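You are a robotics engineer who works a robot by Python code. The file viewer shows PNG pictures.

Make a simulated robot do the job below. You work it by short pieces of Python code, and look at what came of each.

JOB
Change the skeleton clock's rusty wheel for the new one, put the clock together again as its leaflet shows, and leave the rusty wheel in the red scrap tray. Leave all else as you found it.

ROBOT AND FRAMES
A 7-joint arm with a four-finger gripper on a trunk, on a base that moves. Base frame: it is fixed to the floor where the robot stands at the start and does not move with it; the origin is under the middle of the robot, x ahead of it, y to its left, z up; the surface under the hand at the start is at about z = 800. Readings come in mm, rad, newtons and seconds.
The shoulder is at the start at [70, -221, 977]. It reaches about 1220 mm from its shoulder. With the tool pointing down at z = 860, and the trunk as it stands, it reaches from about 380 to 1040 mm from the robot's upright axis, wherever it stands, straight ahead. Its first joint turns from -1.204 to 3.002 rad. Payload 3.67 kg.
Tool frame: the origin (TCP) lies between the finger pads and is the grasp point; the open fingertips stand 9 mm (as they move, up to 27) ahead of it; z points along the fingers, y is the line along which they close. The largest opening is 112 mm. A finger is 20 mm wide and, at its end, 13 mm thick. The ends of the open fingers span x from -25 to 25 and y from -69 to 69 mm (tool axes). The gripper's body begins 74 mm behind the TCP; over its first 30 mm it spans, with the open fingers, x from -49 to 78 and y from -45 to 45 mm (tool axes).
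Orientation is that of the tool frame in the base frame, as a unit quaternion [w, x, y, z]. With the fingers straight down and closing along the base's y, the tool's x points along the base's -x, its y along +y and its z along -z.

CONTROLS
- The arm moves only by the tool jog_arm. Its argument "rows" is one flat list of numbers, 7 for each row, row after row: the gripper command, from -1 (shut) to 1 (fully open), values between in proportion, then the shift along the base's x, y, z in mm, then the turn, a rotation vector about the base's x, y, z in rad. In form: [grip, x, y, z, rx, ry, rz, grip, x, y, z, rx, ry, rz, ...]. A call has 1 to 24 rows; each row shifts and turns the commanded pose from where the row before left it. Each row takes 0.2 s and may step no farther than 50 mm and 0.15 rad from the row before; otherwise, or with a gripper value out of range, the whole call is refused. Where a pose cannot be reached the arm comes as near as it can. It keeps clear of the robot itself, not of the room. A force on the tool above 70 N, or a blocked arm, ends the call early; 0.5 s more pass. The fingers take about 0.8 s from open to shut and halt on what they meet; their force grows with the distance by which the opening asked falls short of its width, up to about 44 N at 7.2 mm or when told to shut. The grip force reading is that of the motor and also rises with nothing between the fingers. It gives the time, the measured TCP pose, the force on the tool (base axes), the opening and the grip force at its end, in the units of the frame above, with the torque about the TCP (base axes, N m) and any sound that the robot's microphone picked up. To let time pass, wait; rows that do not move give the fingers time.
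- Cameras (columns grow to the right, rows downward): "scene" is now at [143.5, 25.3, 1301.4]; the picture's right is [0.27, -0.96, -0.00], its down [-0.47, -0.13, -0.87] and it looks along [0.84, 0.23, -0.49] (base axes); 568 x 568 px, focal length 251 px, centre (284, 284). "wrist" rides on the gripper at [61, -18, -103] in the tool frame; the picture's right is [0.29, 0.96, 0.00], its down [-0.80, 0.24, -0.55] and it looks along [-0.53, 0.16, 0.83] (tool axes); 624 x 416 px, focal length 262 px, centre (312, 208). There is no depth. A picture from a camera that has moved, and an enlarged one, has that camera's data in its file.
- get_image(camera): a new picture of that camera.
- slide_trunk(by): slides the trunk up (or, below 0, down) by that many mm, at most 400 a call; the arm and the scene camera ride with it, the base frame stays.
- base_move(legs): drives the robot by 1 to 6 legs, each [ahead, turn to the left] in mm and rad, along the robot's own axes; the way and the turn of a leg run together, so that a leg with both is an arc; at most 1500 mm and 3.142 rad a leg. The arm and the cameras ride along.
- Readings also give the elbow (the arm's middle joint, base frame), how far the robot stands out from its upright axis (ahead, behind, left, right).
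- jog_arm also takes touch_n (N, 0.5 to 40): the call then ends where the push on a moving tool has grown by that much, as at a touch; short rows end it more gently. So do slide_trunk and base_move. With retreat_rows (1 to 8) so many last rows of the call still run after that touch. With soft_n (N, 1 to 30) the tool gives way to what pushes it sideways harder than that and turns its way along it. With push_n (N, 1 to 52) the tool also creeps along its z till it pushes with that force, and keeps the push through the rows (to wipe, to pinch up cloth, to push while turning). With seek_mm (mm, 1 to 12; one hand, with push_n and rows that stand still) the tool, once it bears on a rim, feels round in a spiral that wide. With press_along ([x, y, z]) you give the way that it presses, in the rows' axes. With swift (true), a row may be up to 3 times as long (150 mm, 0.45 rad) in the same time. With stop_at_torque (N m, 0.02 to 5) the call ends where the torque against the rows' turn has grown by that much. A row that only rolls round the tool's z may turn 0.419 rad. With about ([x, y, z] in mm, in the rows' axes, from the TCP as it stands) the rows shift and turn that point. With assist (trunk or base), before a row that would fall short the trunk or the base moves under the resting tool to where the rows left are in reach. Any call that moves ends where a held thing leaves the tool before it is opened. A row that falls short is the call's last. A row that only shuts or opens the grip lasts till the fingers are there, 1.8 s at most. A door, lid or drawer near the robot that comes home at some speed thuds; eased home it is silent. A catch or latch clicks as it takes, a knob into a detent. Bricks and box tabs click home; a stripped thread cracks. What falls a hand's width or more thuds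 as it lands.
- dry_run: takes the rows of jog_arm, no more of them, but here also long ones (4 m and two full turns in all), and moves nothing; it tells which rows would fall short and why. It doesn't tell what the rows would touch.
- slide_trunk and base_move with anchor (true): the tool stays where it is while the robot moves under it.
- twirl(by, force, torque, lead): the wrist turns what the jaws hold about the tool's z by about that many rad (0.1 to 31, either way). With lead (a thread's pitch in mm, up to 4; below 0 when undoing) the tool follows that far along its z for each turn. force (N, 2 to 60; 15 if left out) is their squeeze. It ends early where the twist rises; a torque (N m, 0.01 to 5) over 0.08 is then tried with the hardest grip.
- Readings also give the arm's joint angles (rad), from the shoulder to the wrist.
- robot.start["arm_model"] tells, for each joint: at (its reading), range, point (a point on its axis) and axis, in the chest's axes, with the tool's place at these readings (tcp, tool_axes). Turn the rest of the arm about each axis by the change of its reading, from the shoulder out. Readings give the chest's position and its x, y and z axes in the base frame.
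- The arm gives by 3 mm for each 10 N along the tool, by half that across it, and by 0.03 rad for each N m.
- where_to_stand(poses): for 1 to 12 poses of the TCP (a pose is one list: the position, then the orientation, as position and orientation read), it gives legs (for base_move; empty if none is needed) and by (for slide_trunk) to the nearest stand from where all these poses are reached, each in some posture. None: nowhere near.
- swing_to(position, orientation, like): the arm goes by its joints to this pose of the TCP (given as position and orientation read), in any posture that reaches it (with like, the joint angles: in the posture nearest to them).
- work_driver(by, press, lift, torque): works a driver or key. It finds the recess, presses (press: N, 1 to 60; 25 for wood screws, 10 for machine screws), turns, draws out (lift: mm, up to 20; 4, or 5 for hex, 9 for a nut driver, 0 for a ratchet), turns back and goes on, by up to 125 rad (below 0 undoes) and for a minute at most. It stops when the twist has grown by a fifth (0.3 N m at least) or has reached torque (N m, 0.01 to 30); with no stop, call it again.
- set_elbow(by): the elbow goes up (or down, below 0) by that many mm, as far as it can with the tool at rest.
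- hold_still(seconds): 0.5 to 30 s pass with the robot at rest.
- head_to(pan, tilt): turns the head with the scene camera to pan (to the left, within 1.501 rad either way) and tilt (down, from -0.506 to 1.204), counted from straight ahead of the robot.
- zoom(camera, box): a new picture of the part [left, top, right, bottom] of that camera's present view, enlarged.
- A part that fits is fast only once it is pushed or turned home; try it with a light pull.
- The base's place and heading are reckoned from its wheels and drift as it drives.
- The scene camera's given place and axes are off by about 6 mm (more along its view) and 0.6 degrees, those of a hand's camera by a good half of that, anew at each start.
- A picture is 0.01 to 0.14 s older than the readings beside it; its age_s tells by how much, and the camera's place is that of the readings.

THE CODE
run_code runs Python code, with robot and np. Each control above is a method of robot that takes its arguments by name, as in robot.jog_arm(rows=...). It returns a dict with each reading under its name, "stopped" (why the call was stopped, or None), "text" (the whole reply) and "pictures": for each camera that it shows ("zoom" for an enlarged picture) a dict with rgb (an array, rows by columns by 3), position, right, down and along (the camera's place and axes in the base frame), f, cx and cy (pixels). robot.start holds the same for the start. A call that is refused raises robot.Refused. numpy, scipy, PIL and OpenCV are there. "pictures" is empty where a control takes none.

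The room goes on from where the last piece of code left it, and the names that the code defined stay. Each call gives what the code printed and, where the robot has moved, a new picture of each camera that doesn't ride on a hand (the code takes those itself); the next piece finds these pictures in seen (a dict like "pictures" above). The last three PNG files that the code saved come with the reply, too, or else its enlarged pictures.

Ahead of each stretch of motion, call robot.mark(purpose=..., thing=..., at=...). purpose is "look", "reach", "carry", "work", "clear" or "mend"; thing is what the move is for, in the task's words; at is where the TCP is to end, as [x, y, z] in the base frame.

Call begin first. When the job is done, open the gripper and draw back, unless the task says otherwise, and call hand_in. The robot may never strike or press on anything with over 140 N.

Request:
begin()

```text
The code runs in /workdir/runs/start0.
time_s: 0.0
position: [655.1, -329.5, 1075.7]
orientation: [0.0, 0.001, 1.0, 0.001]
wrist_force: [0.6, -0.1, -0.2]
moment: [0.01, -0.01, 0.01]
grip_width: 112.0
grip_force: 0.0
joint angles: [2.943, 0.168, -0.068, 1.81, -0.168, -1.126, -0.03]
elbow: [204.9, -311.7, 1469.8]
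trunk travel left (down, up): [-425.0, 415.0]
robot x, y, heading: [-3.0, -2.7, -0.003]
stands out: [706.0, 280.0, 300.0, 409.0]
chest position: [-0.8, -1.0, 976.4]
chest axes: [[1.0, 0.0, -0.0001], [0.0, 1.0, 0.0004], [0.0001, -0.0004, 1.0]]
head pan, tilt: [0.269, 0.51]
at 0 s; pictures: scene
```

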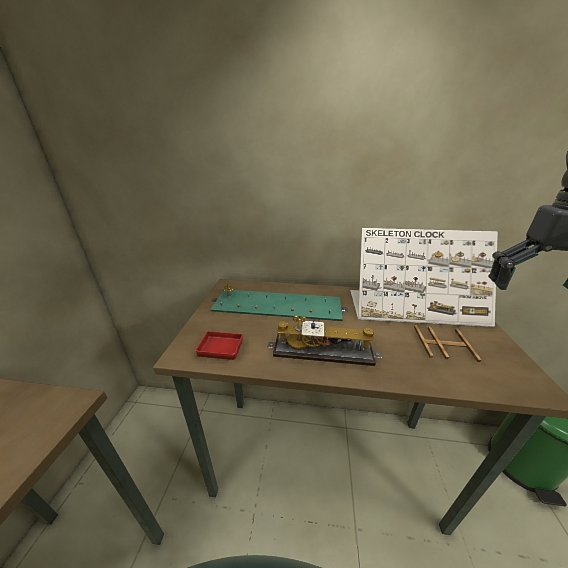

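```python
from PIL import Image
import os
def save(p,name,scale=1):
    im=Image.fromarray(np.asarray(p['rgb']).astype(np.uint8))
    if scale!=1: im=im.resize((int(im.width*scale),int(im.height*scale)),Image.LANCZOS)
    im.save(name)
r=robot.zoom(camera='scene',box=[355,220,505,335]); p=r['pictures']['zoom']; print(p['rgb'].shape,{k:v for k,v in p.items() if k!='rgb'}); save(p,'leaf.png',2)
r=robot.zoom(camera='scene',box=[262,280,388,385]); p=r['pictures']['zoom']; save(p,'clock.png',2)
r=robot.zoom(camera='scene',box=[190,260,350,370]); p=r['pictures']['zoom']; save(p,'mat.png',2)
print(robot.start['arm_model'])
print(robot.start.keys())
```

```text
(568, 568, 3) {'position': array([ 143.5,   25.3, 1301.4]), 'right': array([ 2.663e-01, -9.639e-01, -4.000e-04]), 'down': array([-0.471 , -0.1298, -0.8725]), 'along': array([ 0.841 ,  0.2325, -0.4885]), 'f': 950.5, 'cx': -268.9, 'cy': 308.6, 'age_s': 0.038}
{'at': [2.9435, 0.1679, -0.06877, 1.81008, -0.16703, -1.12539, -0.02932], 'range': [[-1.15192, 2.96706], [-0.40143, 2.56563], [-2.56563, 2.56563], [0.03491, 2.51327], [-2.86234, 2.86234], [-2.00713, 2.00713], [-3.00197, 3.00197]], 'point': [[69.9, -135.8, 0.1], [69.9, -221.1, 0.2], [100.1, -247.1, 151.0], [206.4, -310.3, 495.3], [360.3, -320.9, 461.7], [654.8, -329.5, 321.1], [654.8, -329.5, 266.1]], 'axis': [[0.0, -1.0, 0.0004], [0.9805, -0.0001, -0.1967], [0.1939, -0.1668, 0.9667], [0.1002, 0.9837, 0.1496], [0.9021, -0.0264, -0.4306], [-0.029, -0.9996, 0.0004], [0.0002, -0.0004, -1.0]], 'slides': [False, False, False, False, False, False, False], 'tcp': [654.8, -329.6, 99.6], 'tool_axes': [[-1.0, -0.0003, -0.0002], [-0.0003, 1.0, -0.0004], [0.0002, -0.0004, -1.0]]}
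dict_keys(['stopped', 'text', 'time_s', 'position', 'orientation', 'wrist_force', 'moment', 'grip_width', 'grip_force', 'joint angles', 'elbow', 'trunk travel left (down, up)', 'robot x, y, heading', 'stands out', 'chest position', 'chest axes', 'head pan, tilt', 'pictures', 'arm_model'])
at 0 s; pictures: leaf.png, clock.png, mat.png
```

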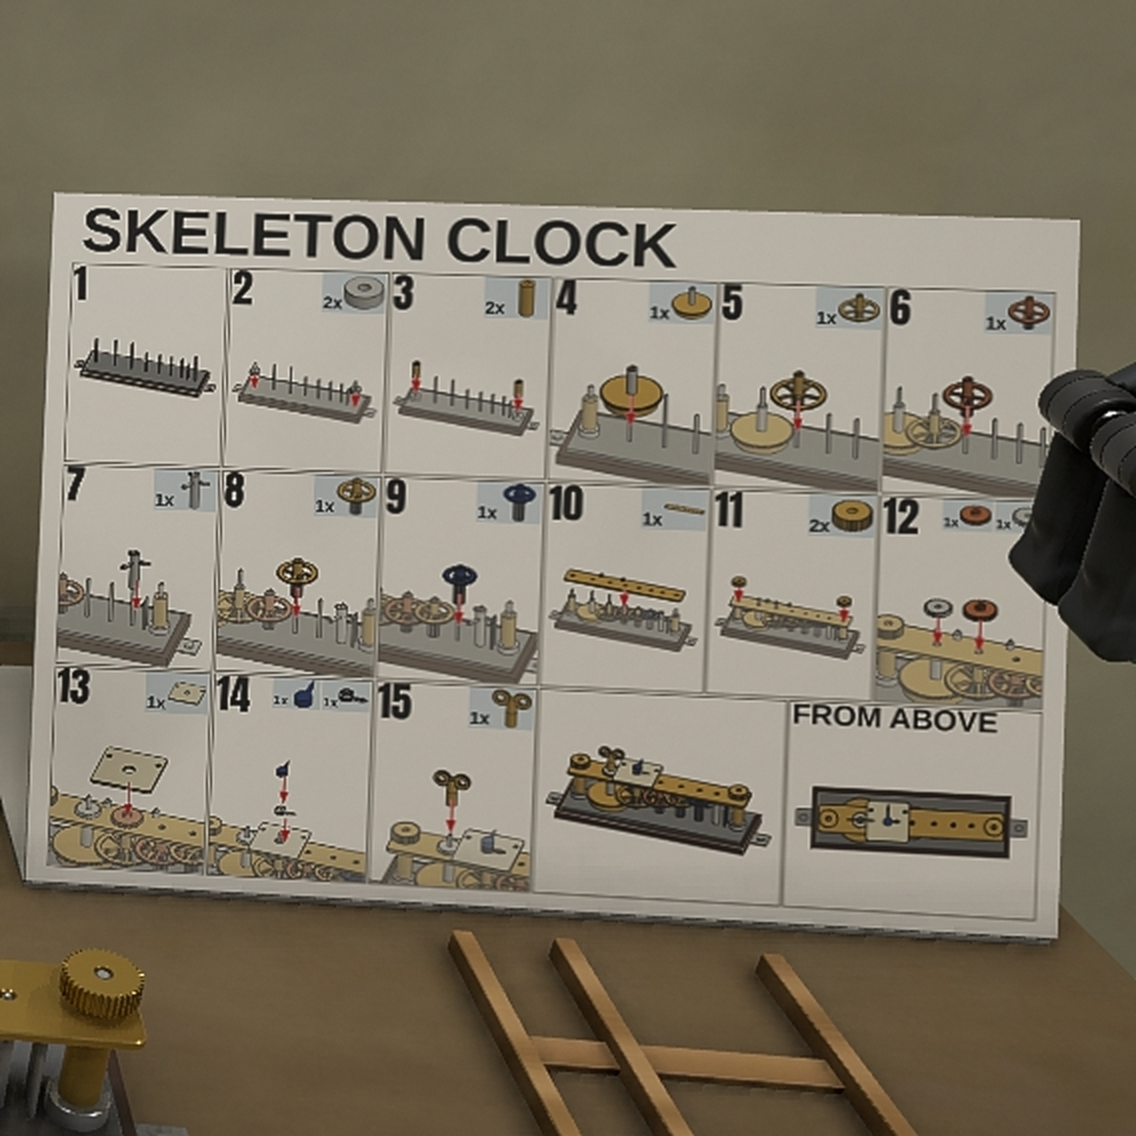

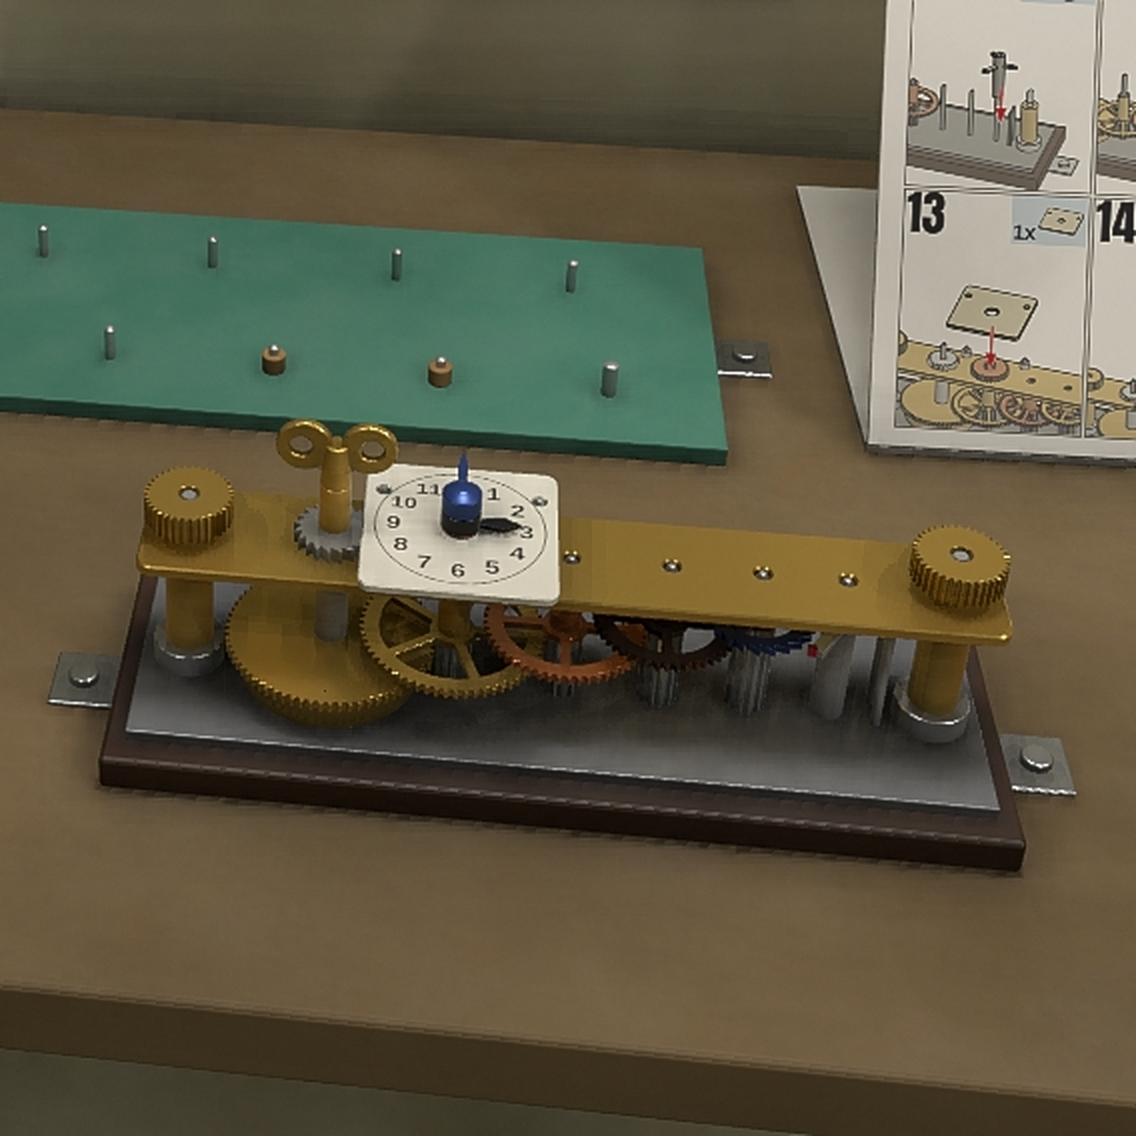

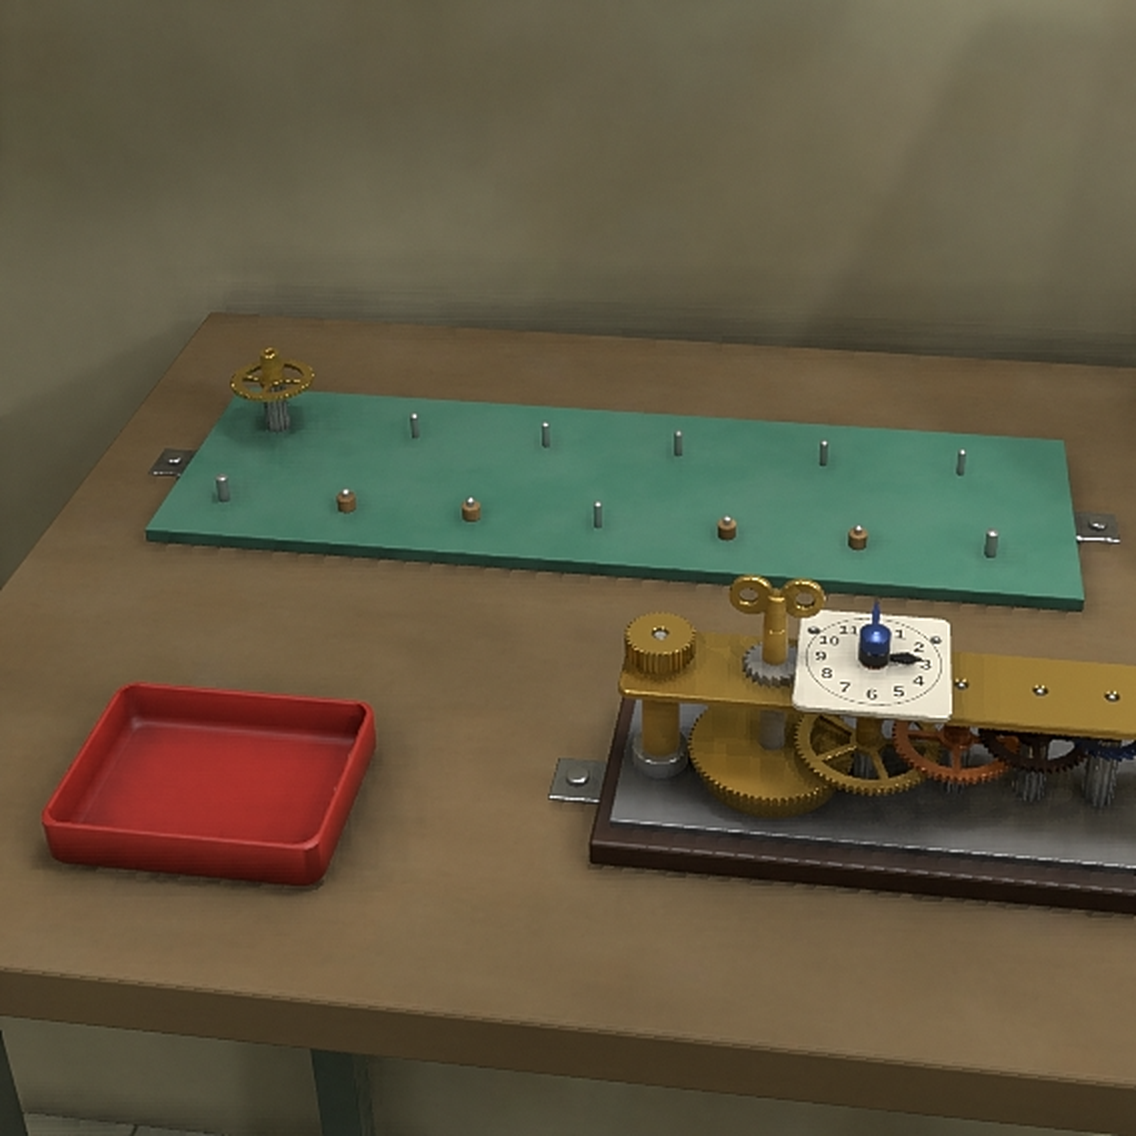

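```python
def zm(box,name,cam='scene',scale=2):
    r=robot.zoom(camera=cam,box=[float(b) for b in box]); p=r['pictures']['zoom']; save(p,name,scale); return p
a=zm([358,245,433,320],'l1.png')
b=zm([424,245,499,320],'l2.png')
c=zm([420,275,500,330],'l3.png')
```

```text
at 0 s; pictures: l1.png, l2.png, l3.png
```

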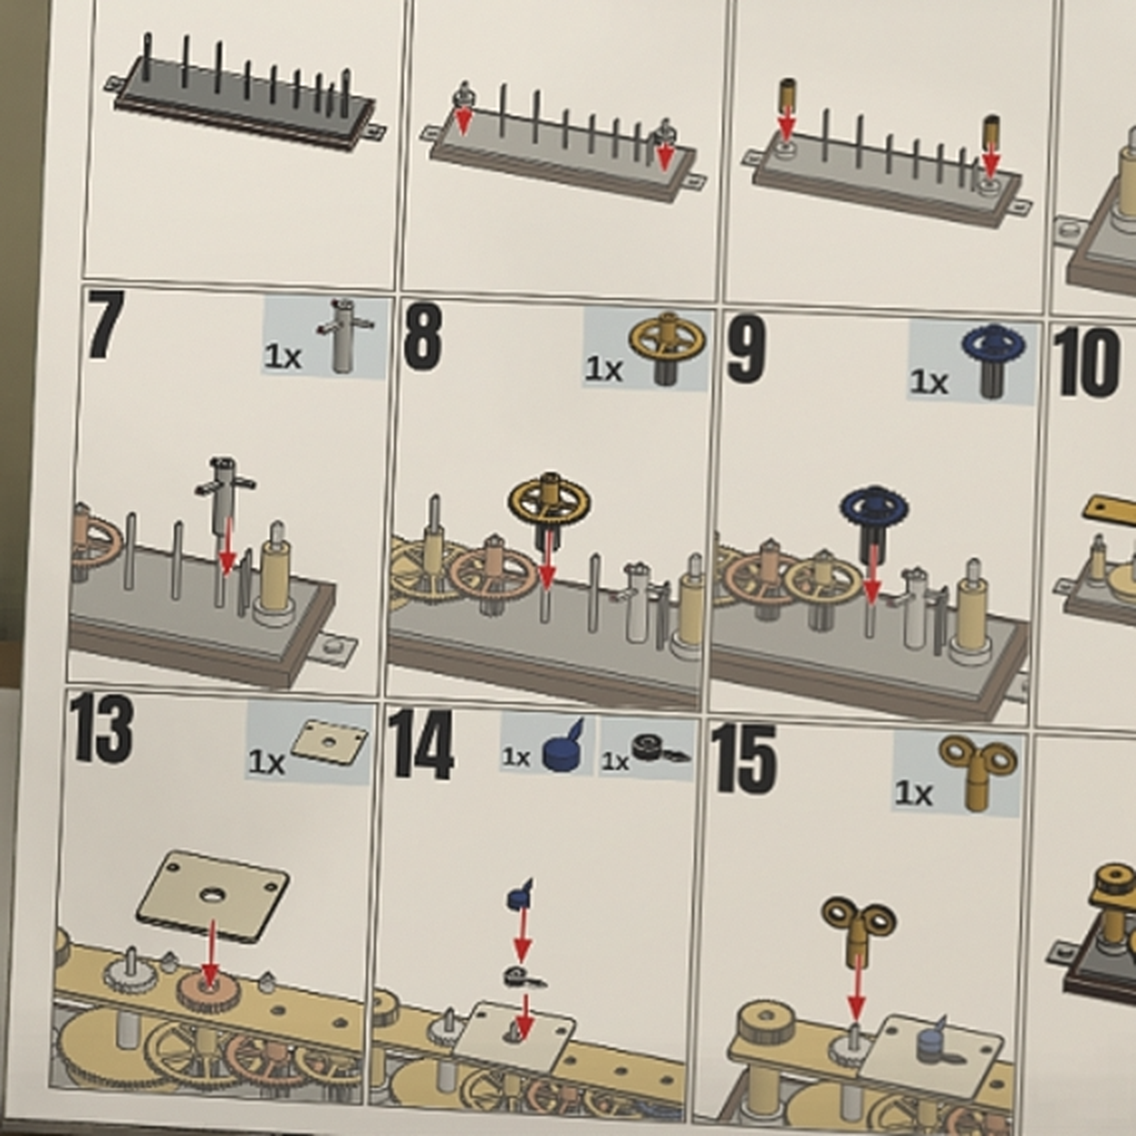

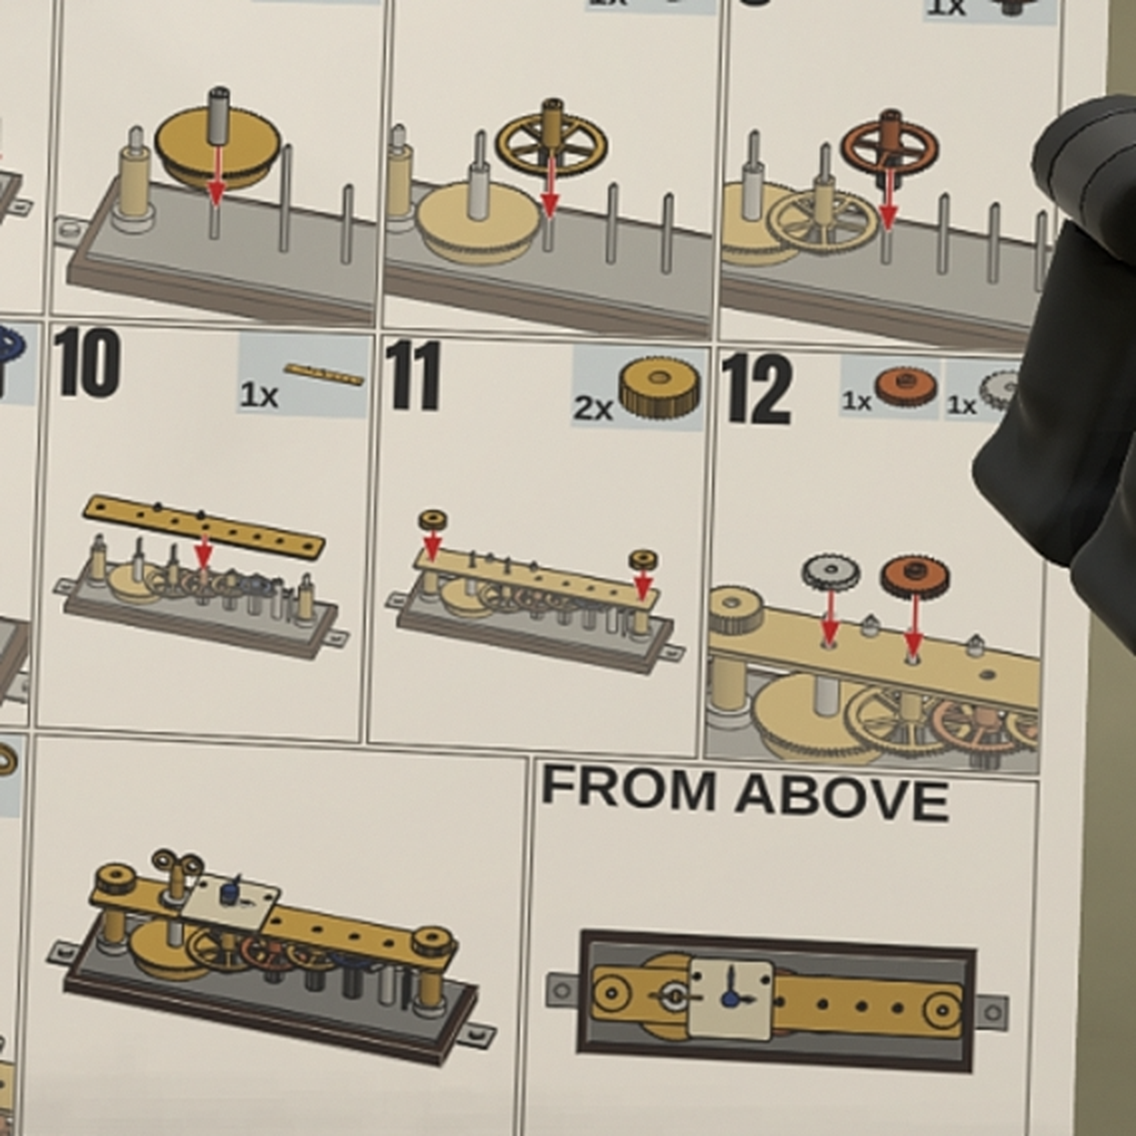

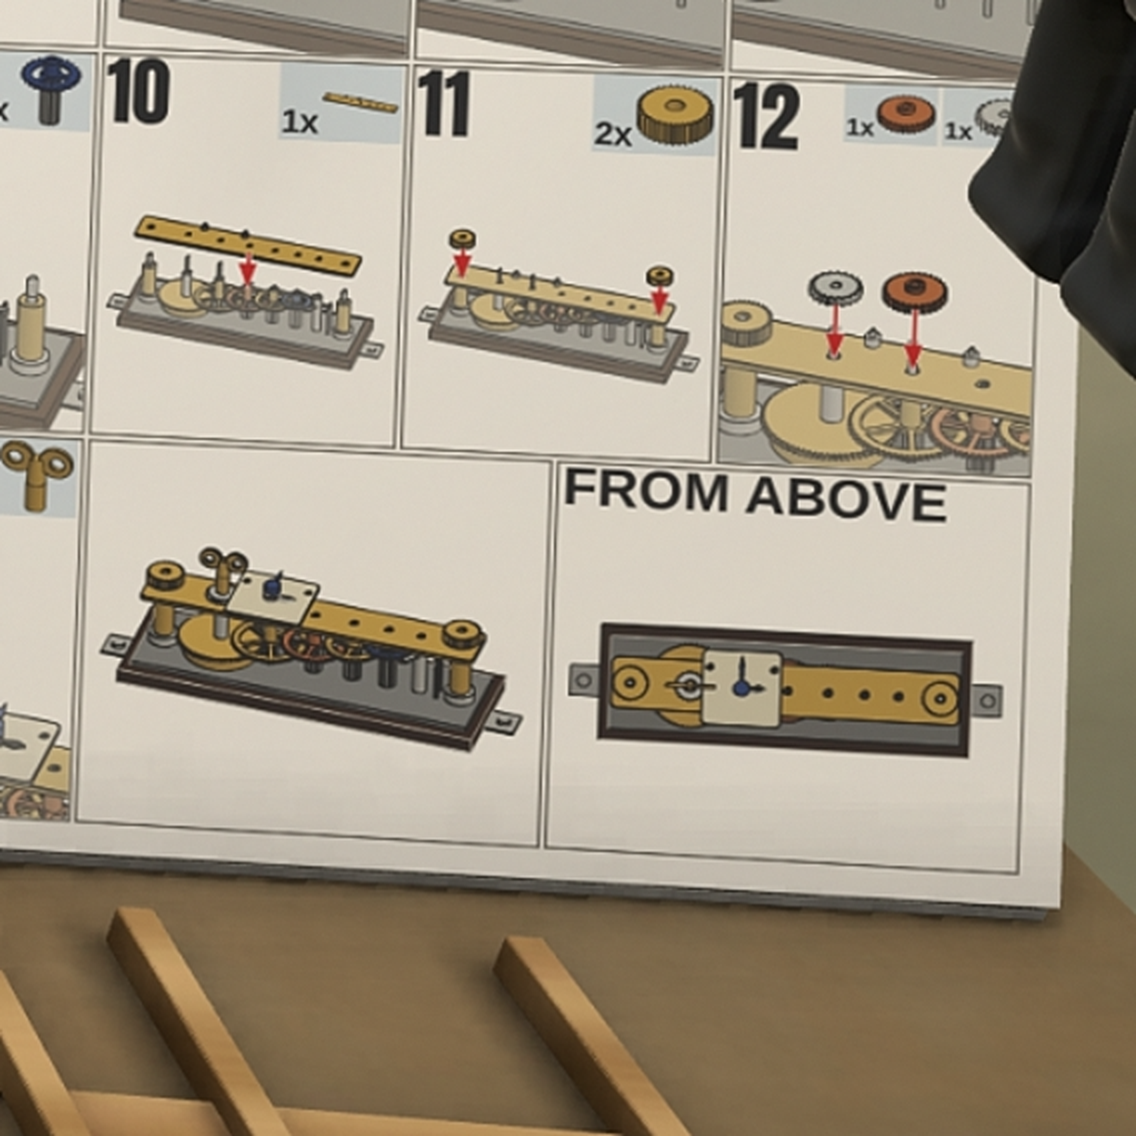

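```python
a=zm([270,308,335,373],'c1.png')
b=zm([318,308,383,373],'c2.png')
c=zm([405,310,495,375],'c3.png')
```

```text
at 0 s; pictures: c1.png, c2.png, c3.png
```

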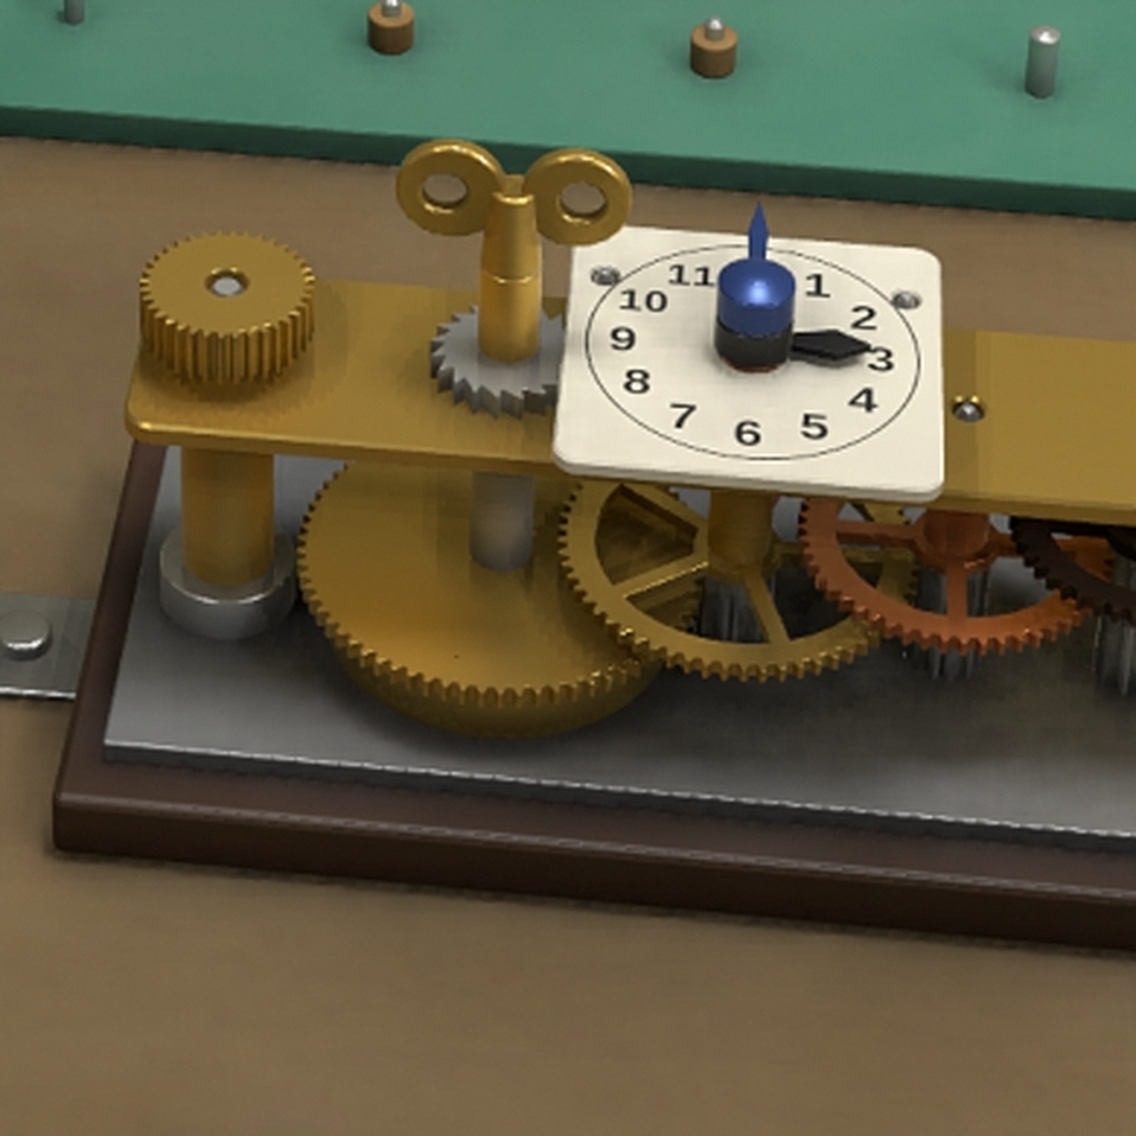

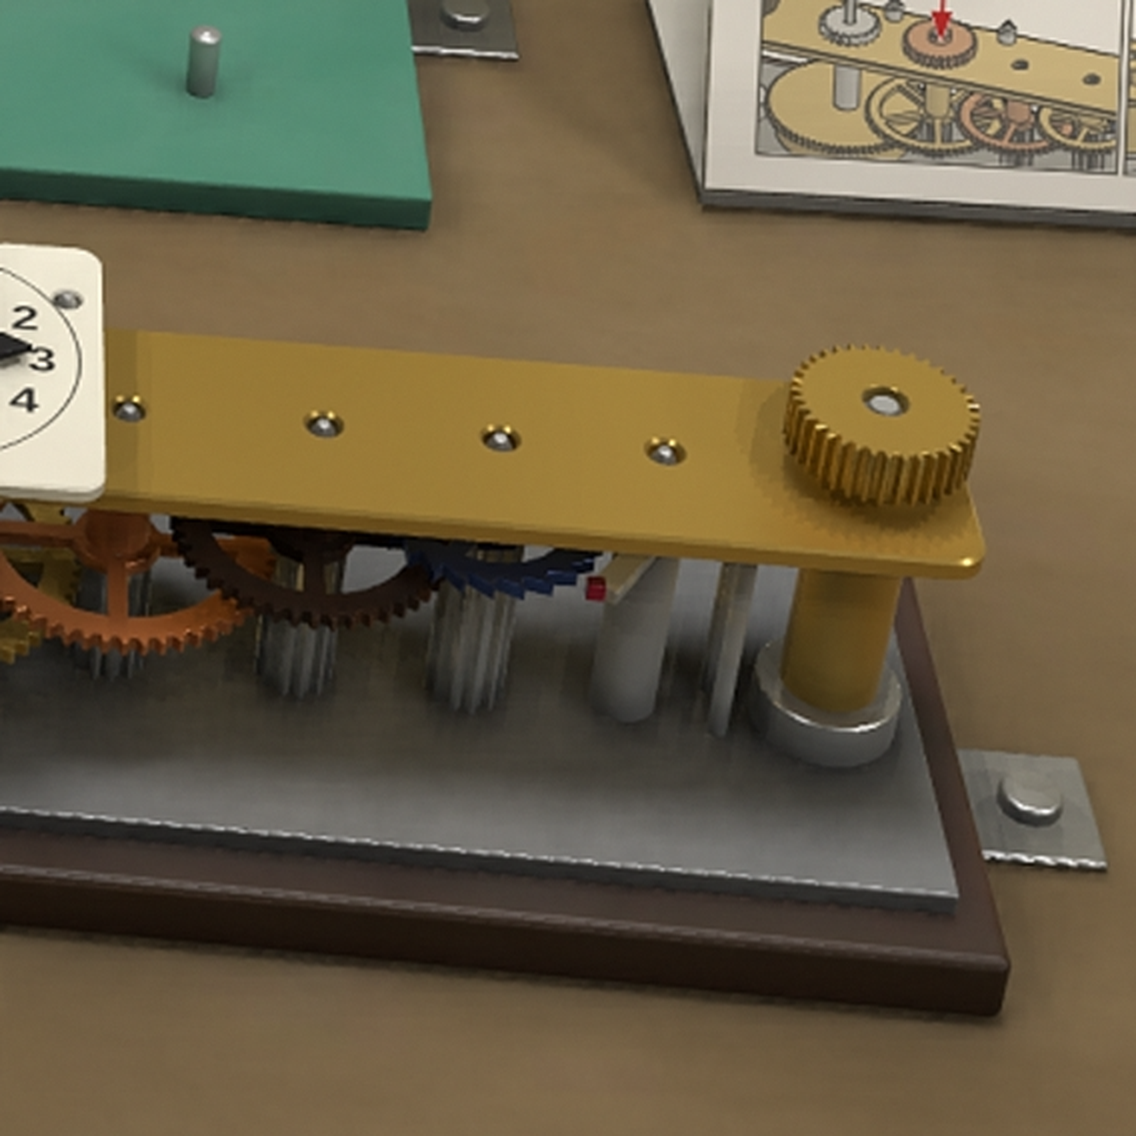

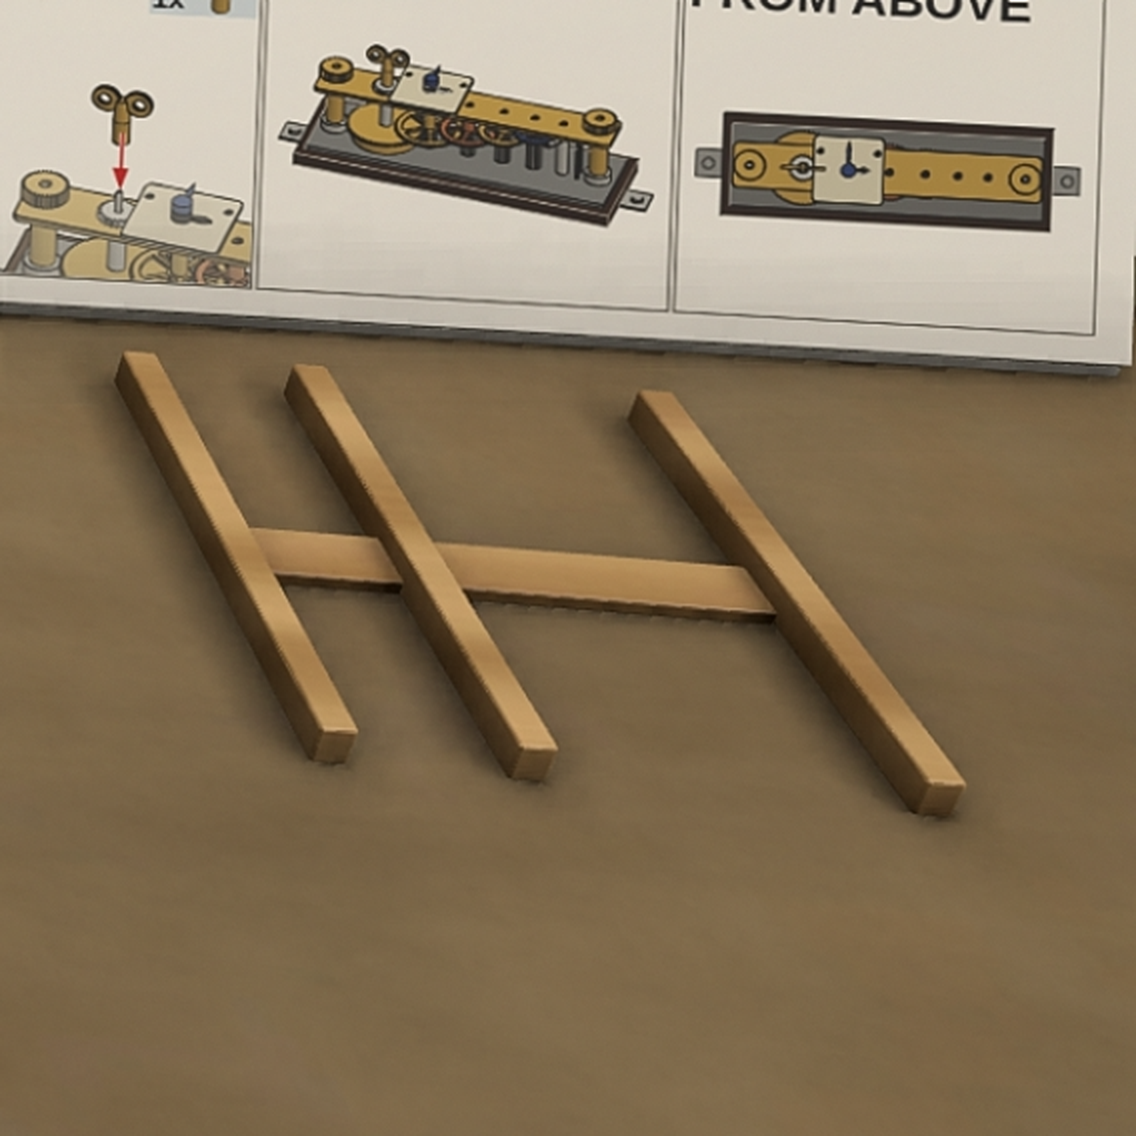

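```python
a=zm([205,270,280,330],'m1.png')
b=zm([275,275,355,335],'m2.png')
w=robot.get_image(camera='wrist')['pictures']['wrist']; save(w,'w0.png',2); print({k:v for k,v in w.items() if k!='rgb'})
def ray(p,u,v):
    d=np.array(p['along'])+np.array(p['right'])*(u-p['cx'])/p['f']+np.array(p['down'])*(v-p['cy'])/p['f']
    return np.array(p['position'],float),d/np.linalg.norm(d)
def hit(p,u,v,z):
    o,d=ray(p,u,v); return o+d*(z-o[2])/d[2]
def proj(p,X):
    X=np.asarray(X,float)-np.array(p['position']); z=X@np.array(p['along'])
    return np.stack([p['cx']+p['f']*(X@np.array(p['right']))/z,p['cy']+p['f']*(X@np.array(p['down']))/z],-1)
s=robot.start['pictures']['scene']
for n,(u,v) in dict(tfl=(154,368),tbl=(221,279),clockfl=(273,356),clockfr=(375,364),matfl=(210,310),matfr=(342,320),matbr=(340,298),matbl=(223,291),tray=(219,348),rack=(447,345),leafl=(359,319),leafr=(494,327)).items():
    print(n,hit(s,u,v,800).round())
```

```text
{'position': array([ 595. , -349.4, 1178.5]), 'right': array([-0.2888,  0.9574,  0.0026]), 'down': array([0.7976, 0.2391, 0.5538]), 'along': array([ 0.5295,  0.1621, -0.8327]), 'f': 262.3, 'cx': 312.0, 'cy': 208.0, 'age_s': 0.038}
tfl [494. 468. 800.]
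tbl [978. 533. 800.]
clockfl [615. 186. 800.]
clockfr [658. -78. 800.]
matfl [762. 461. 800.]
matfr [826.  18. 800.]
matbr [959.  35. 800.]
matbl [890. 478. 800.]
tray [603. 342. 800.]
rack [ 787. -279.  800.]
leafl [846. -35. 800.]
leafr [ 916. -443.  800.]
at 0 s; pictures: m1.png, m2.png, w0.png
```

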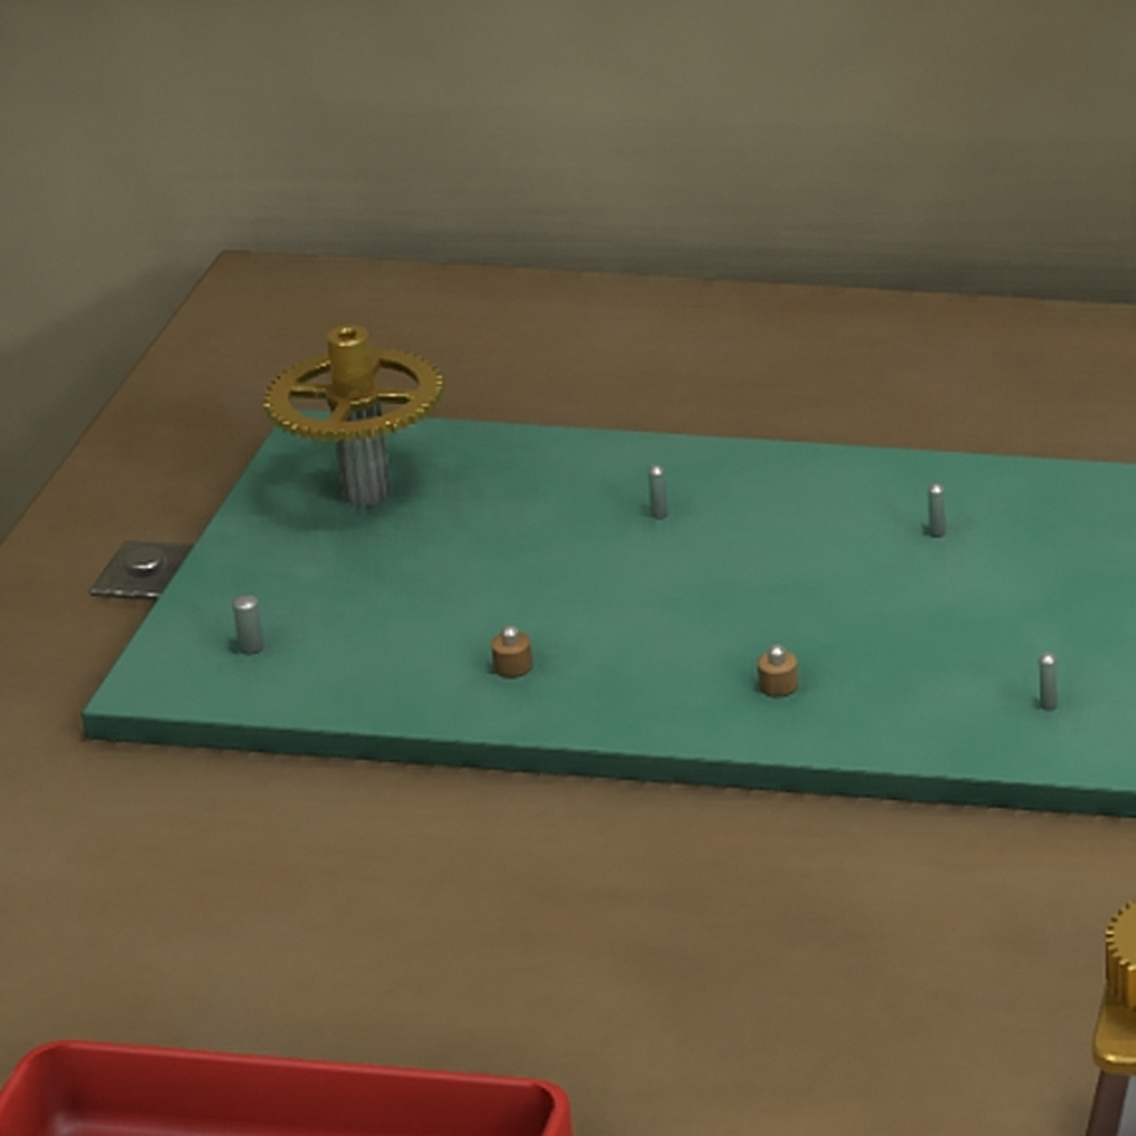

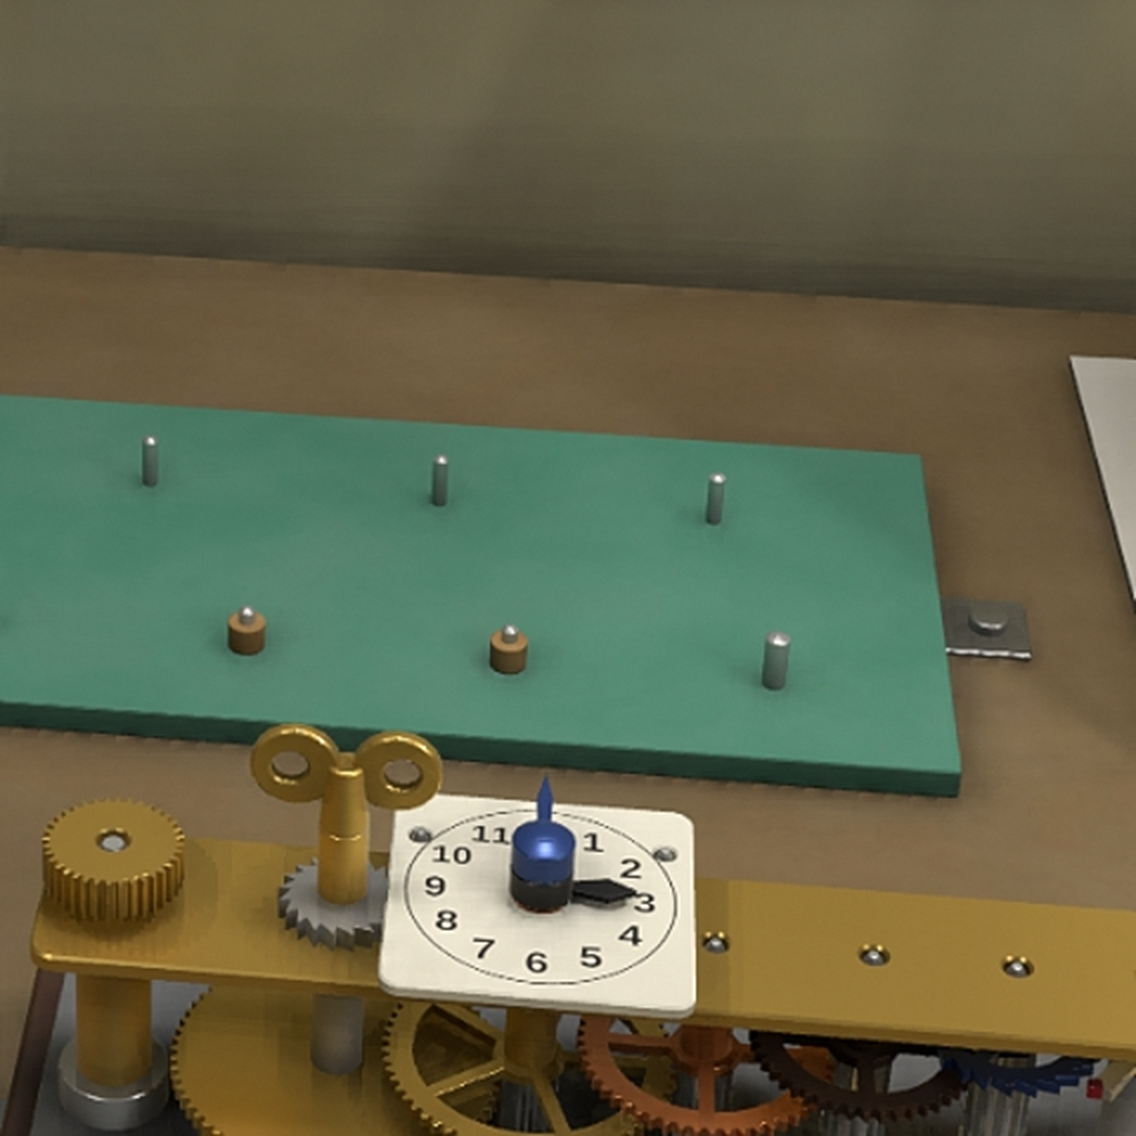

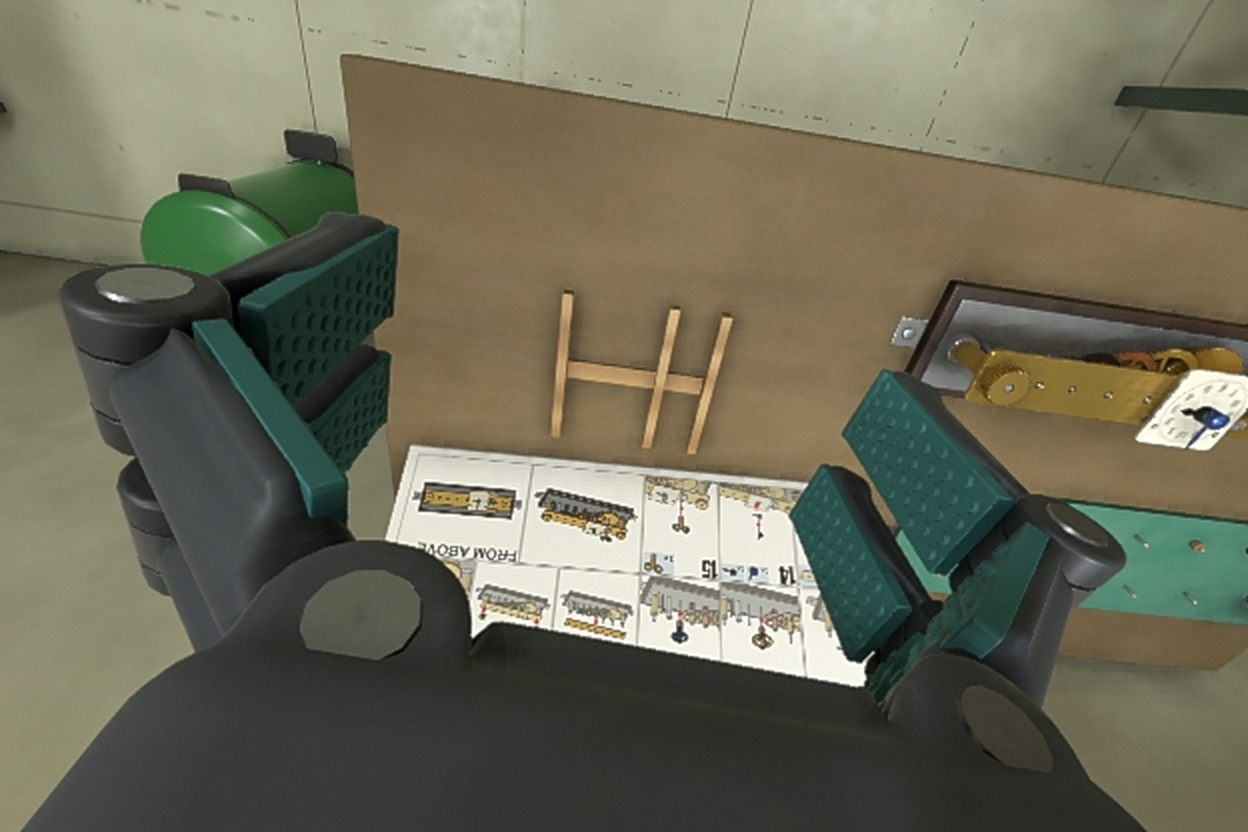

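```python
r=robot.get_image(camera='wrist'); print(r.keys()); print(r['text'])
print(robot.start['position'],robot.start['orientation'],robot.start['joint angles'])
PICS={}
def Z(name,box,cam='wrist',scale=2):
    p=zm(box,name+'.png',cam,scale); PICS[name]=p; return p
Z('w0clock',[464,130,620,234]); Z('w0rack',[240,135,390,235]); Z('w0fing',[380,170,590,350])
print({k:v for k,v in PICS['w0clock'].items() if k!='rgb'},PICS['w0clock']['rgb'].shape, PICS['w0fing']['rgb'].shape)
```

```text
dict_keys(['stopped', 'text', 'taken', 'pictures'])
taken
[655.1, -329.5, 1075.7] [0.0, 0.001, 1.0, 0.001] [2.943, 0.168, -0.068, 1.81, -0.168, -1.126, -0.03]
{'position': array([ 595. , -349.4, 1178.5]), 'right': array([-0.2888,  0.9574,  0.0026]), 'down': array([0.7976, 0.2391, 0.5538]), 'along': array([ 0.5295,  0.1621, -0.8327]), 'f': 1049.2, 'cx': -608.0, 'cy': 312.0, 'age_s': 0.038} (416, 624, 3) (416, 624, 3)
at 0 s; pictures: w0clock.png, w0rack.png, w0fing.png
```

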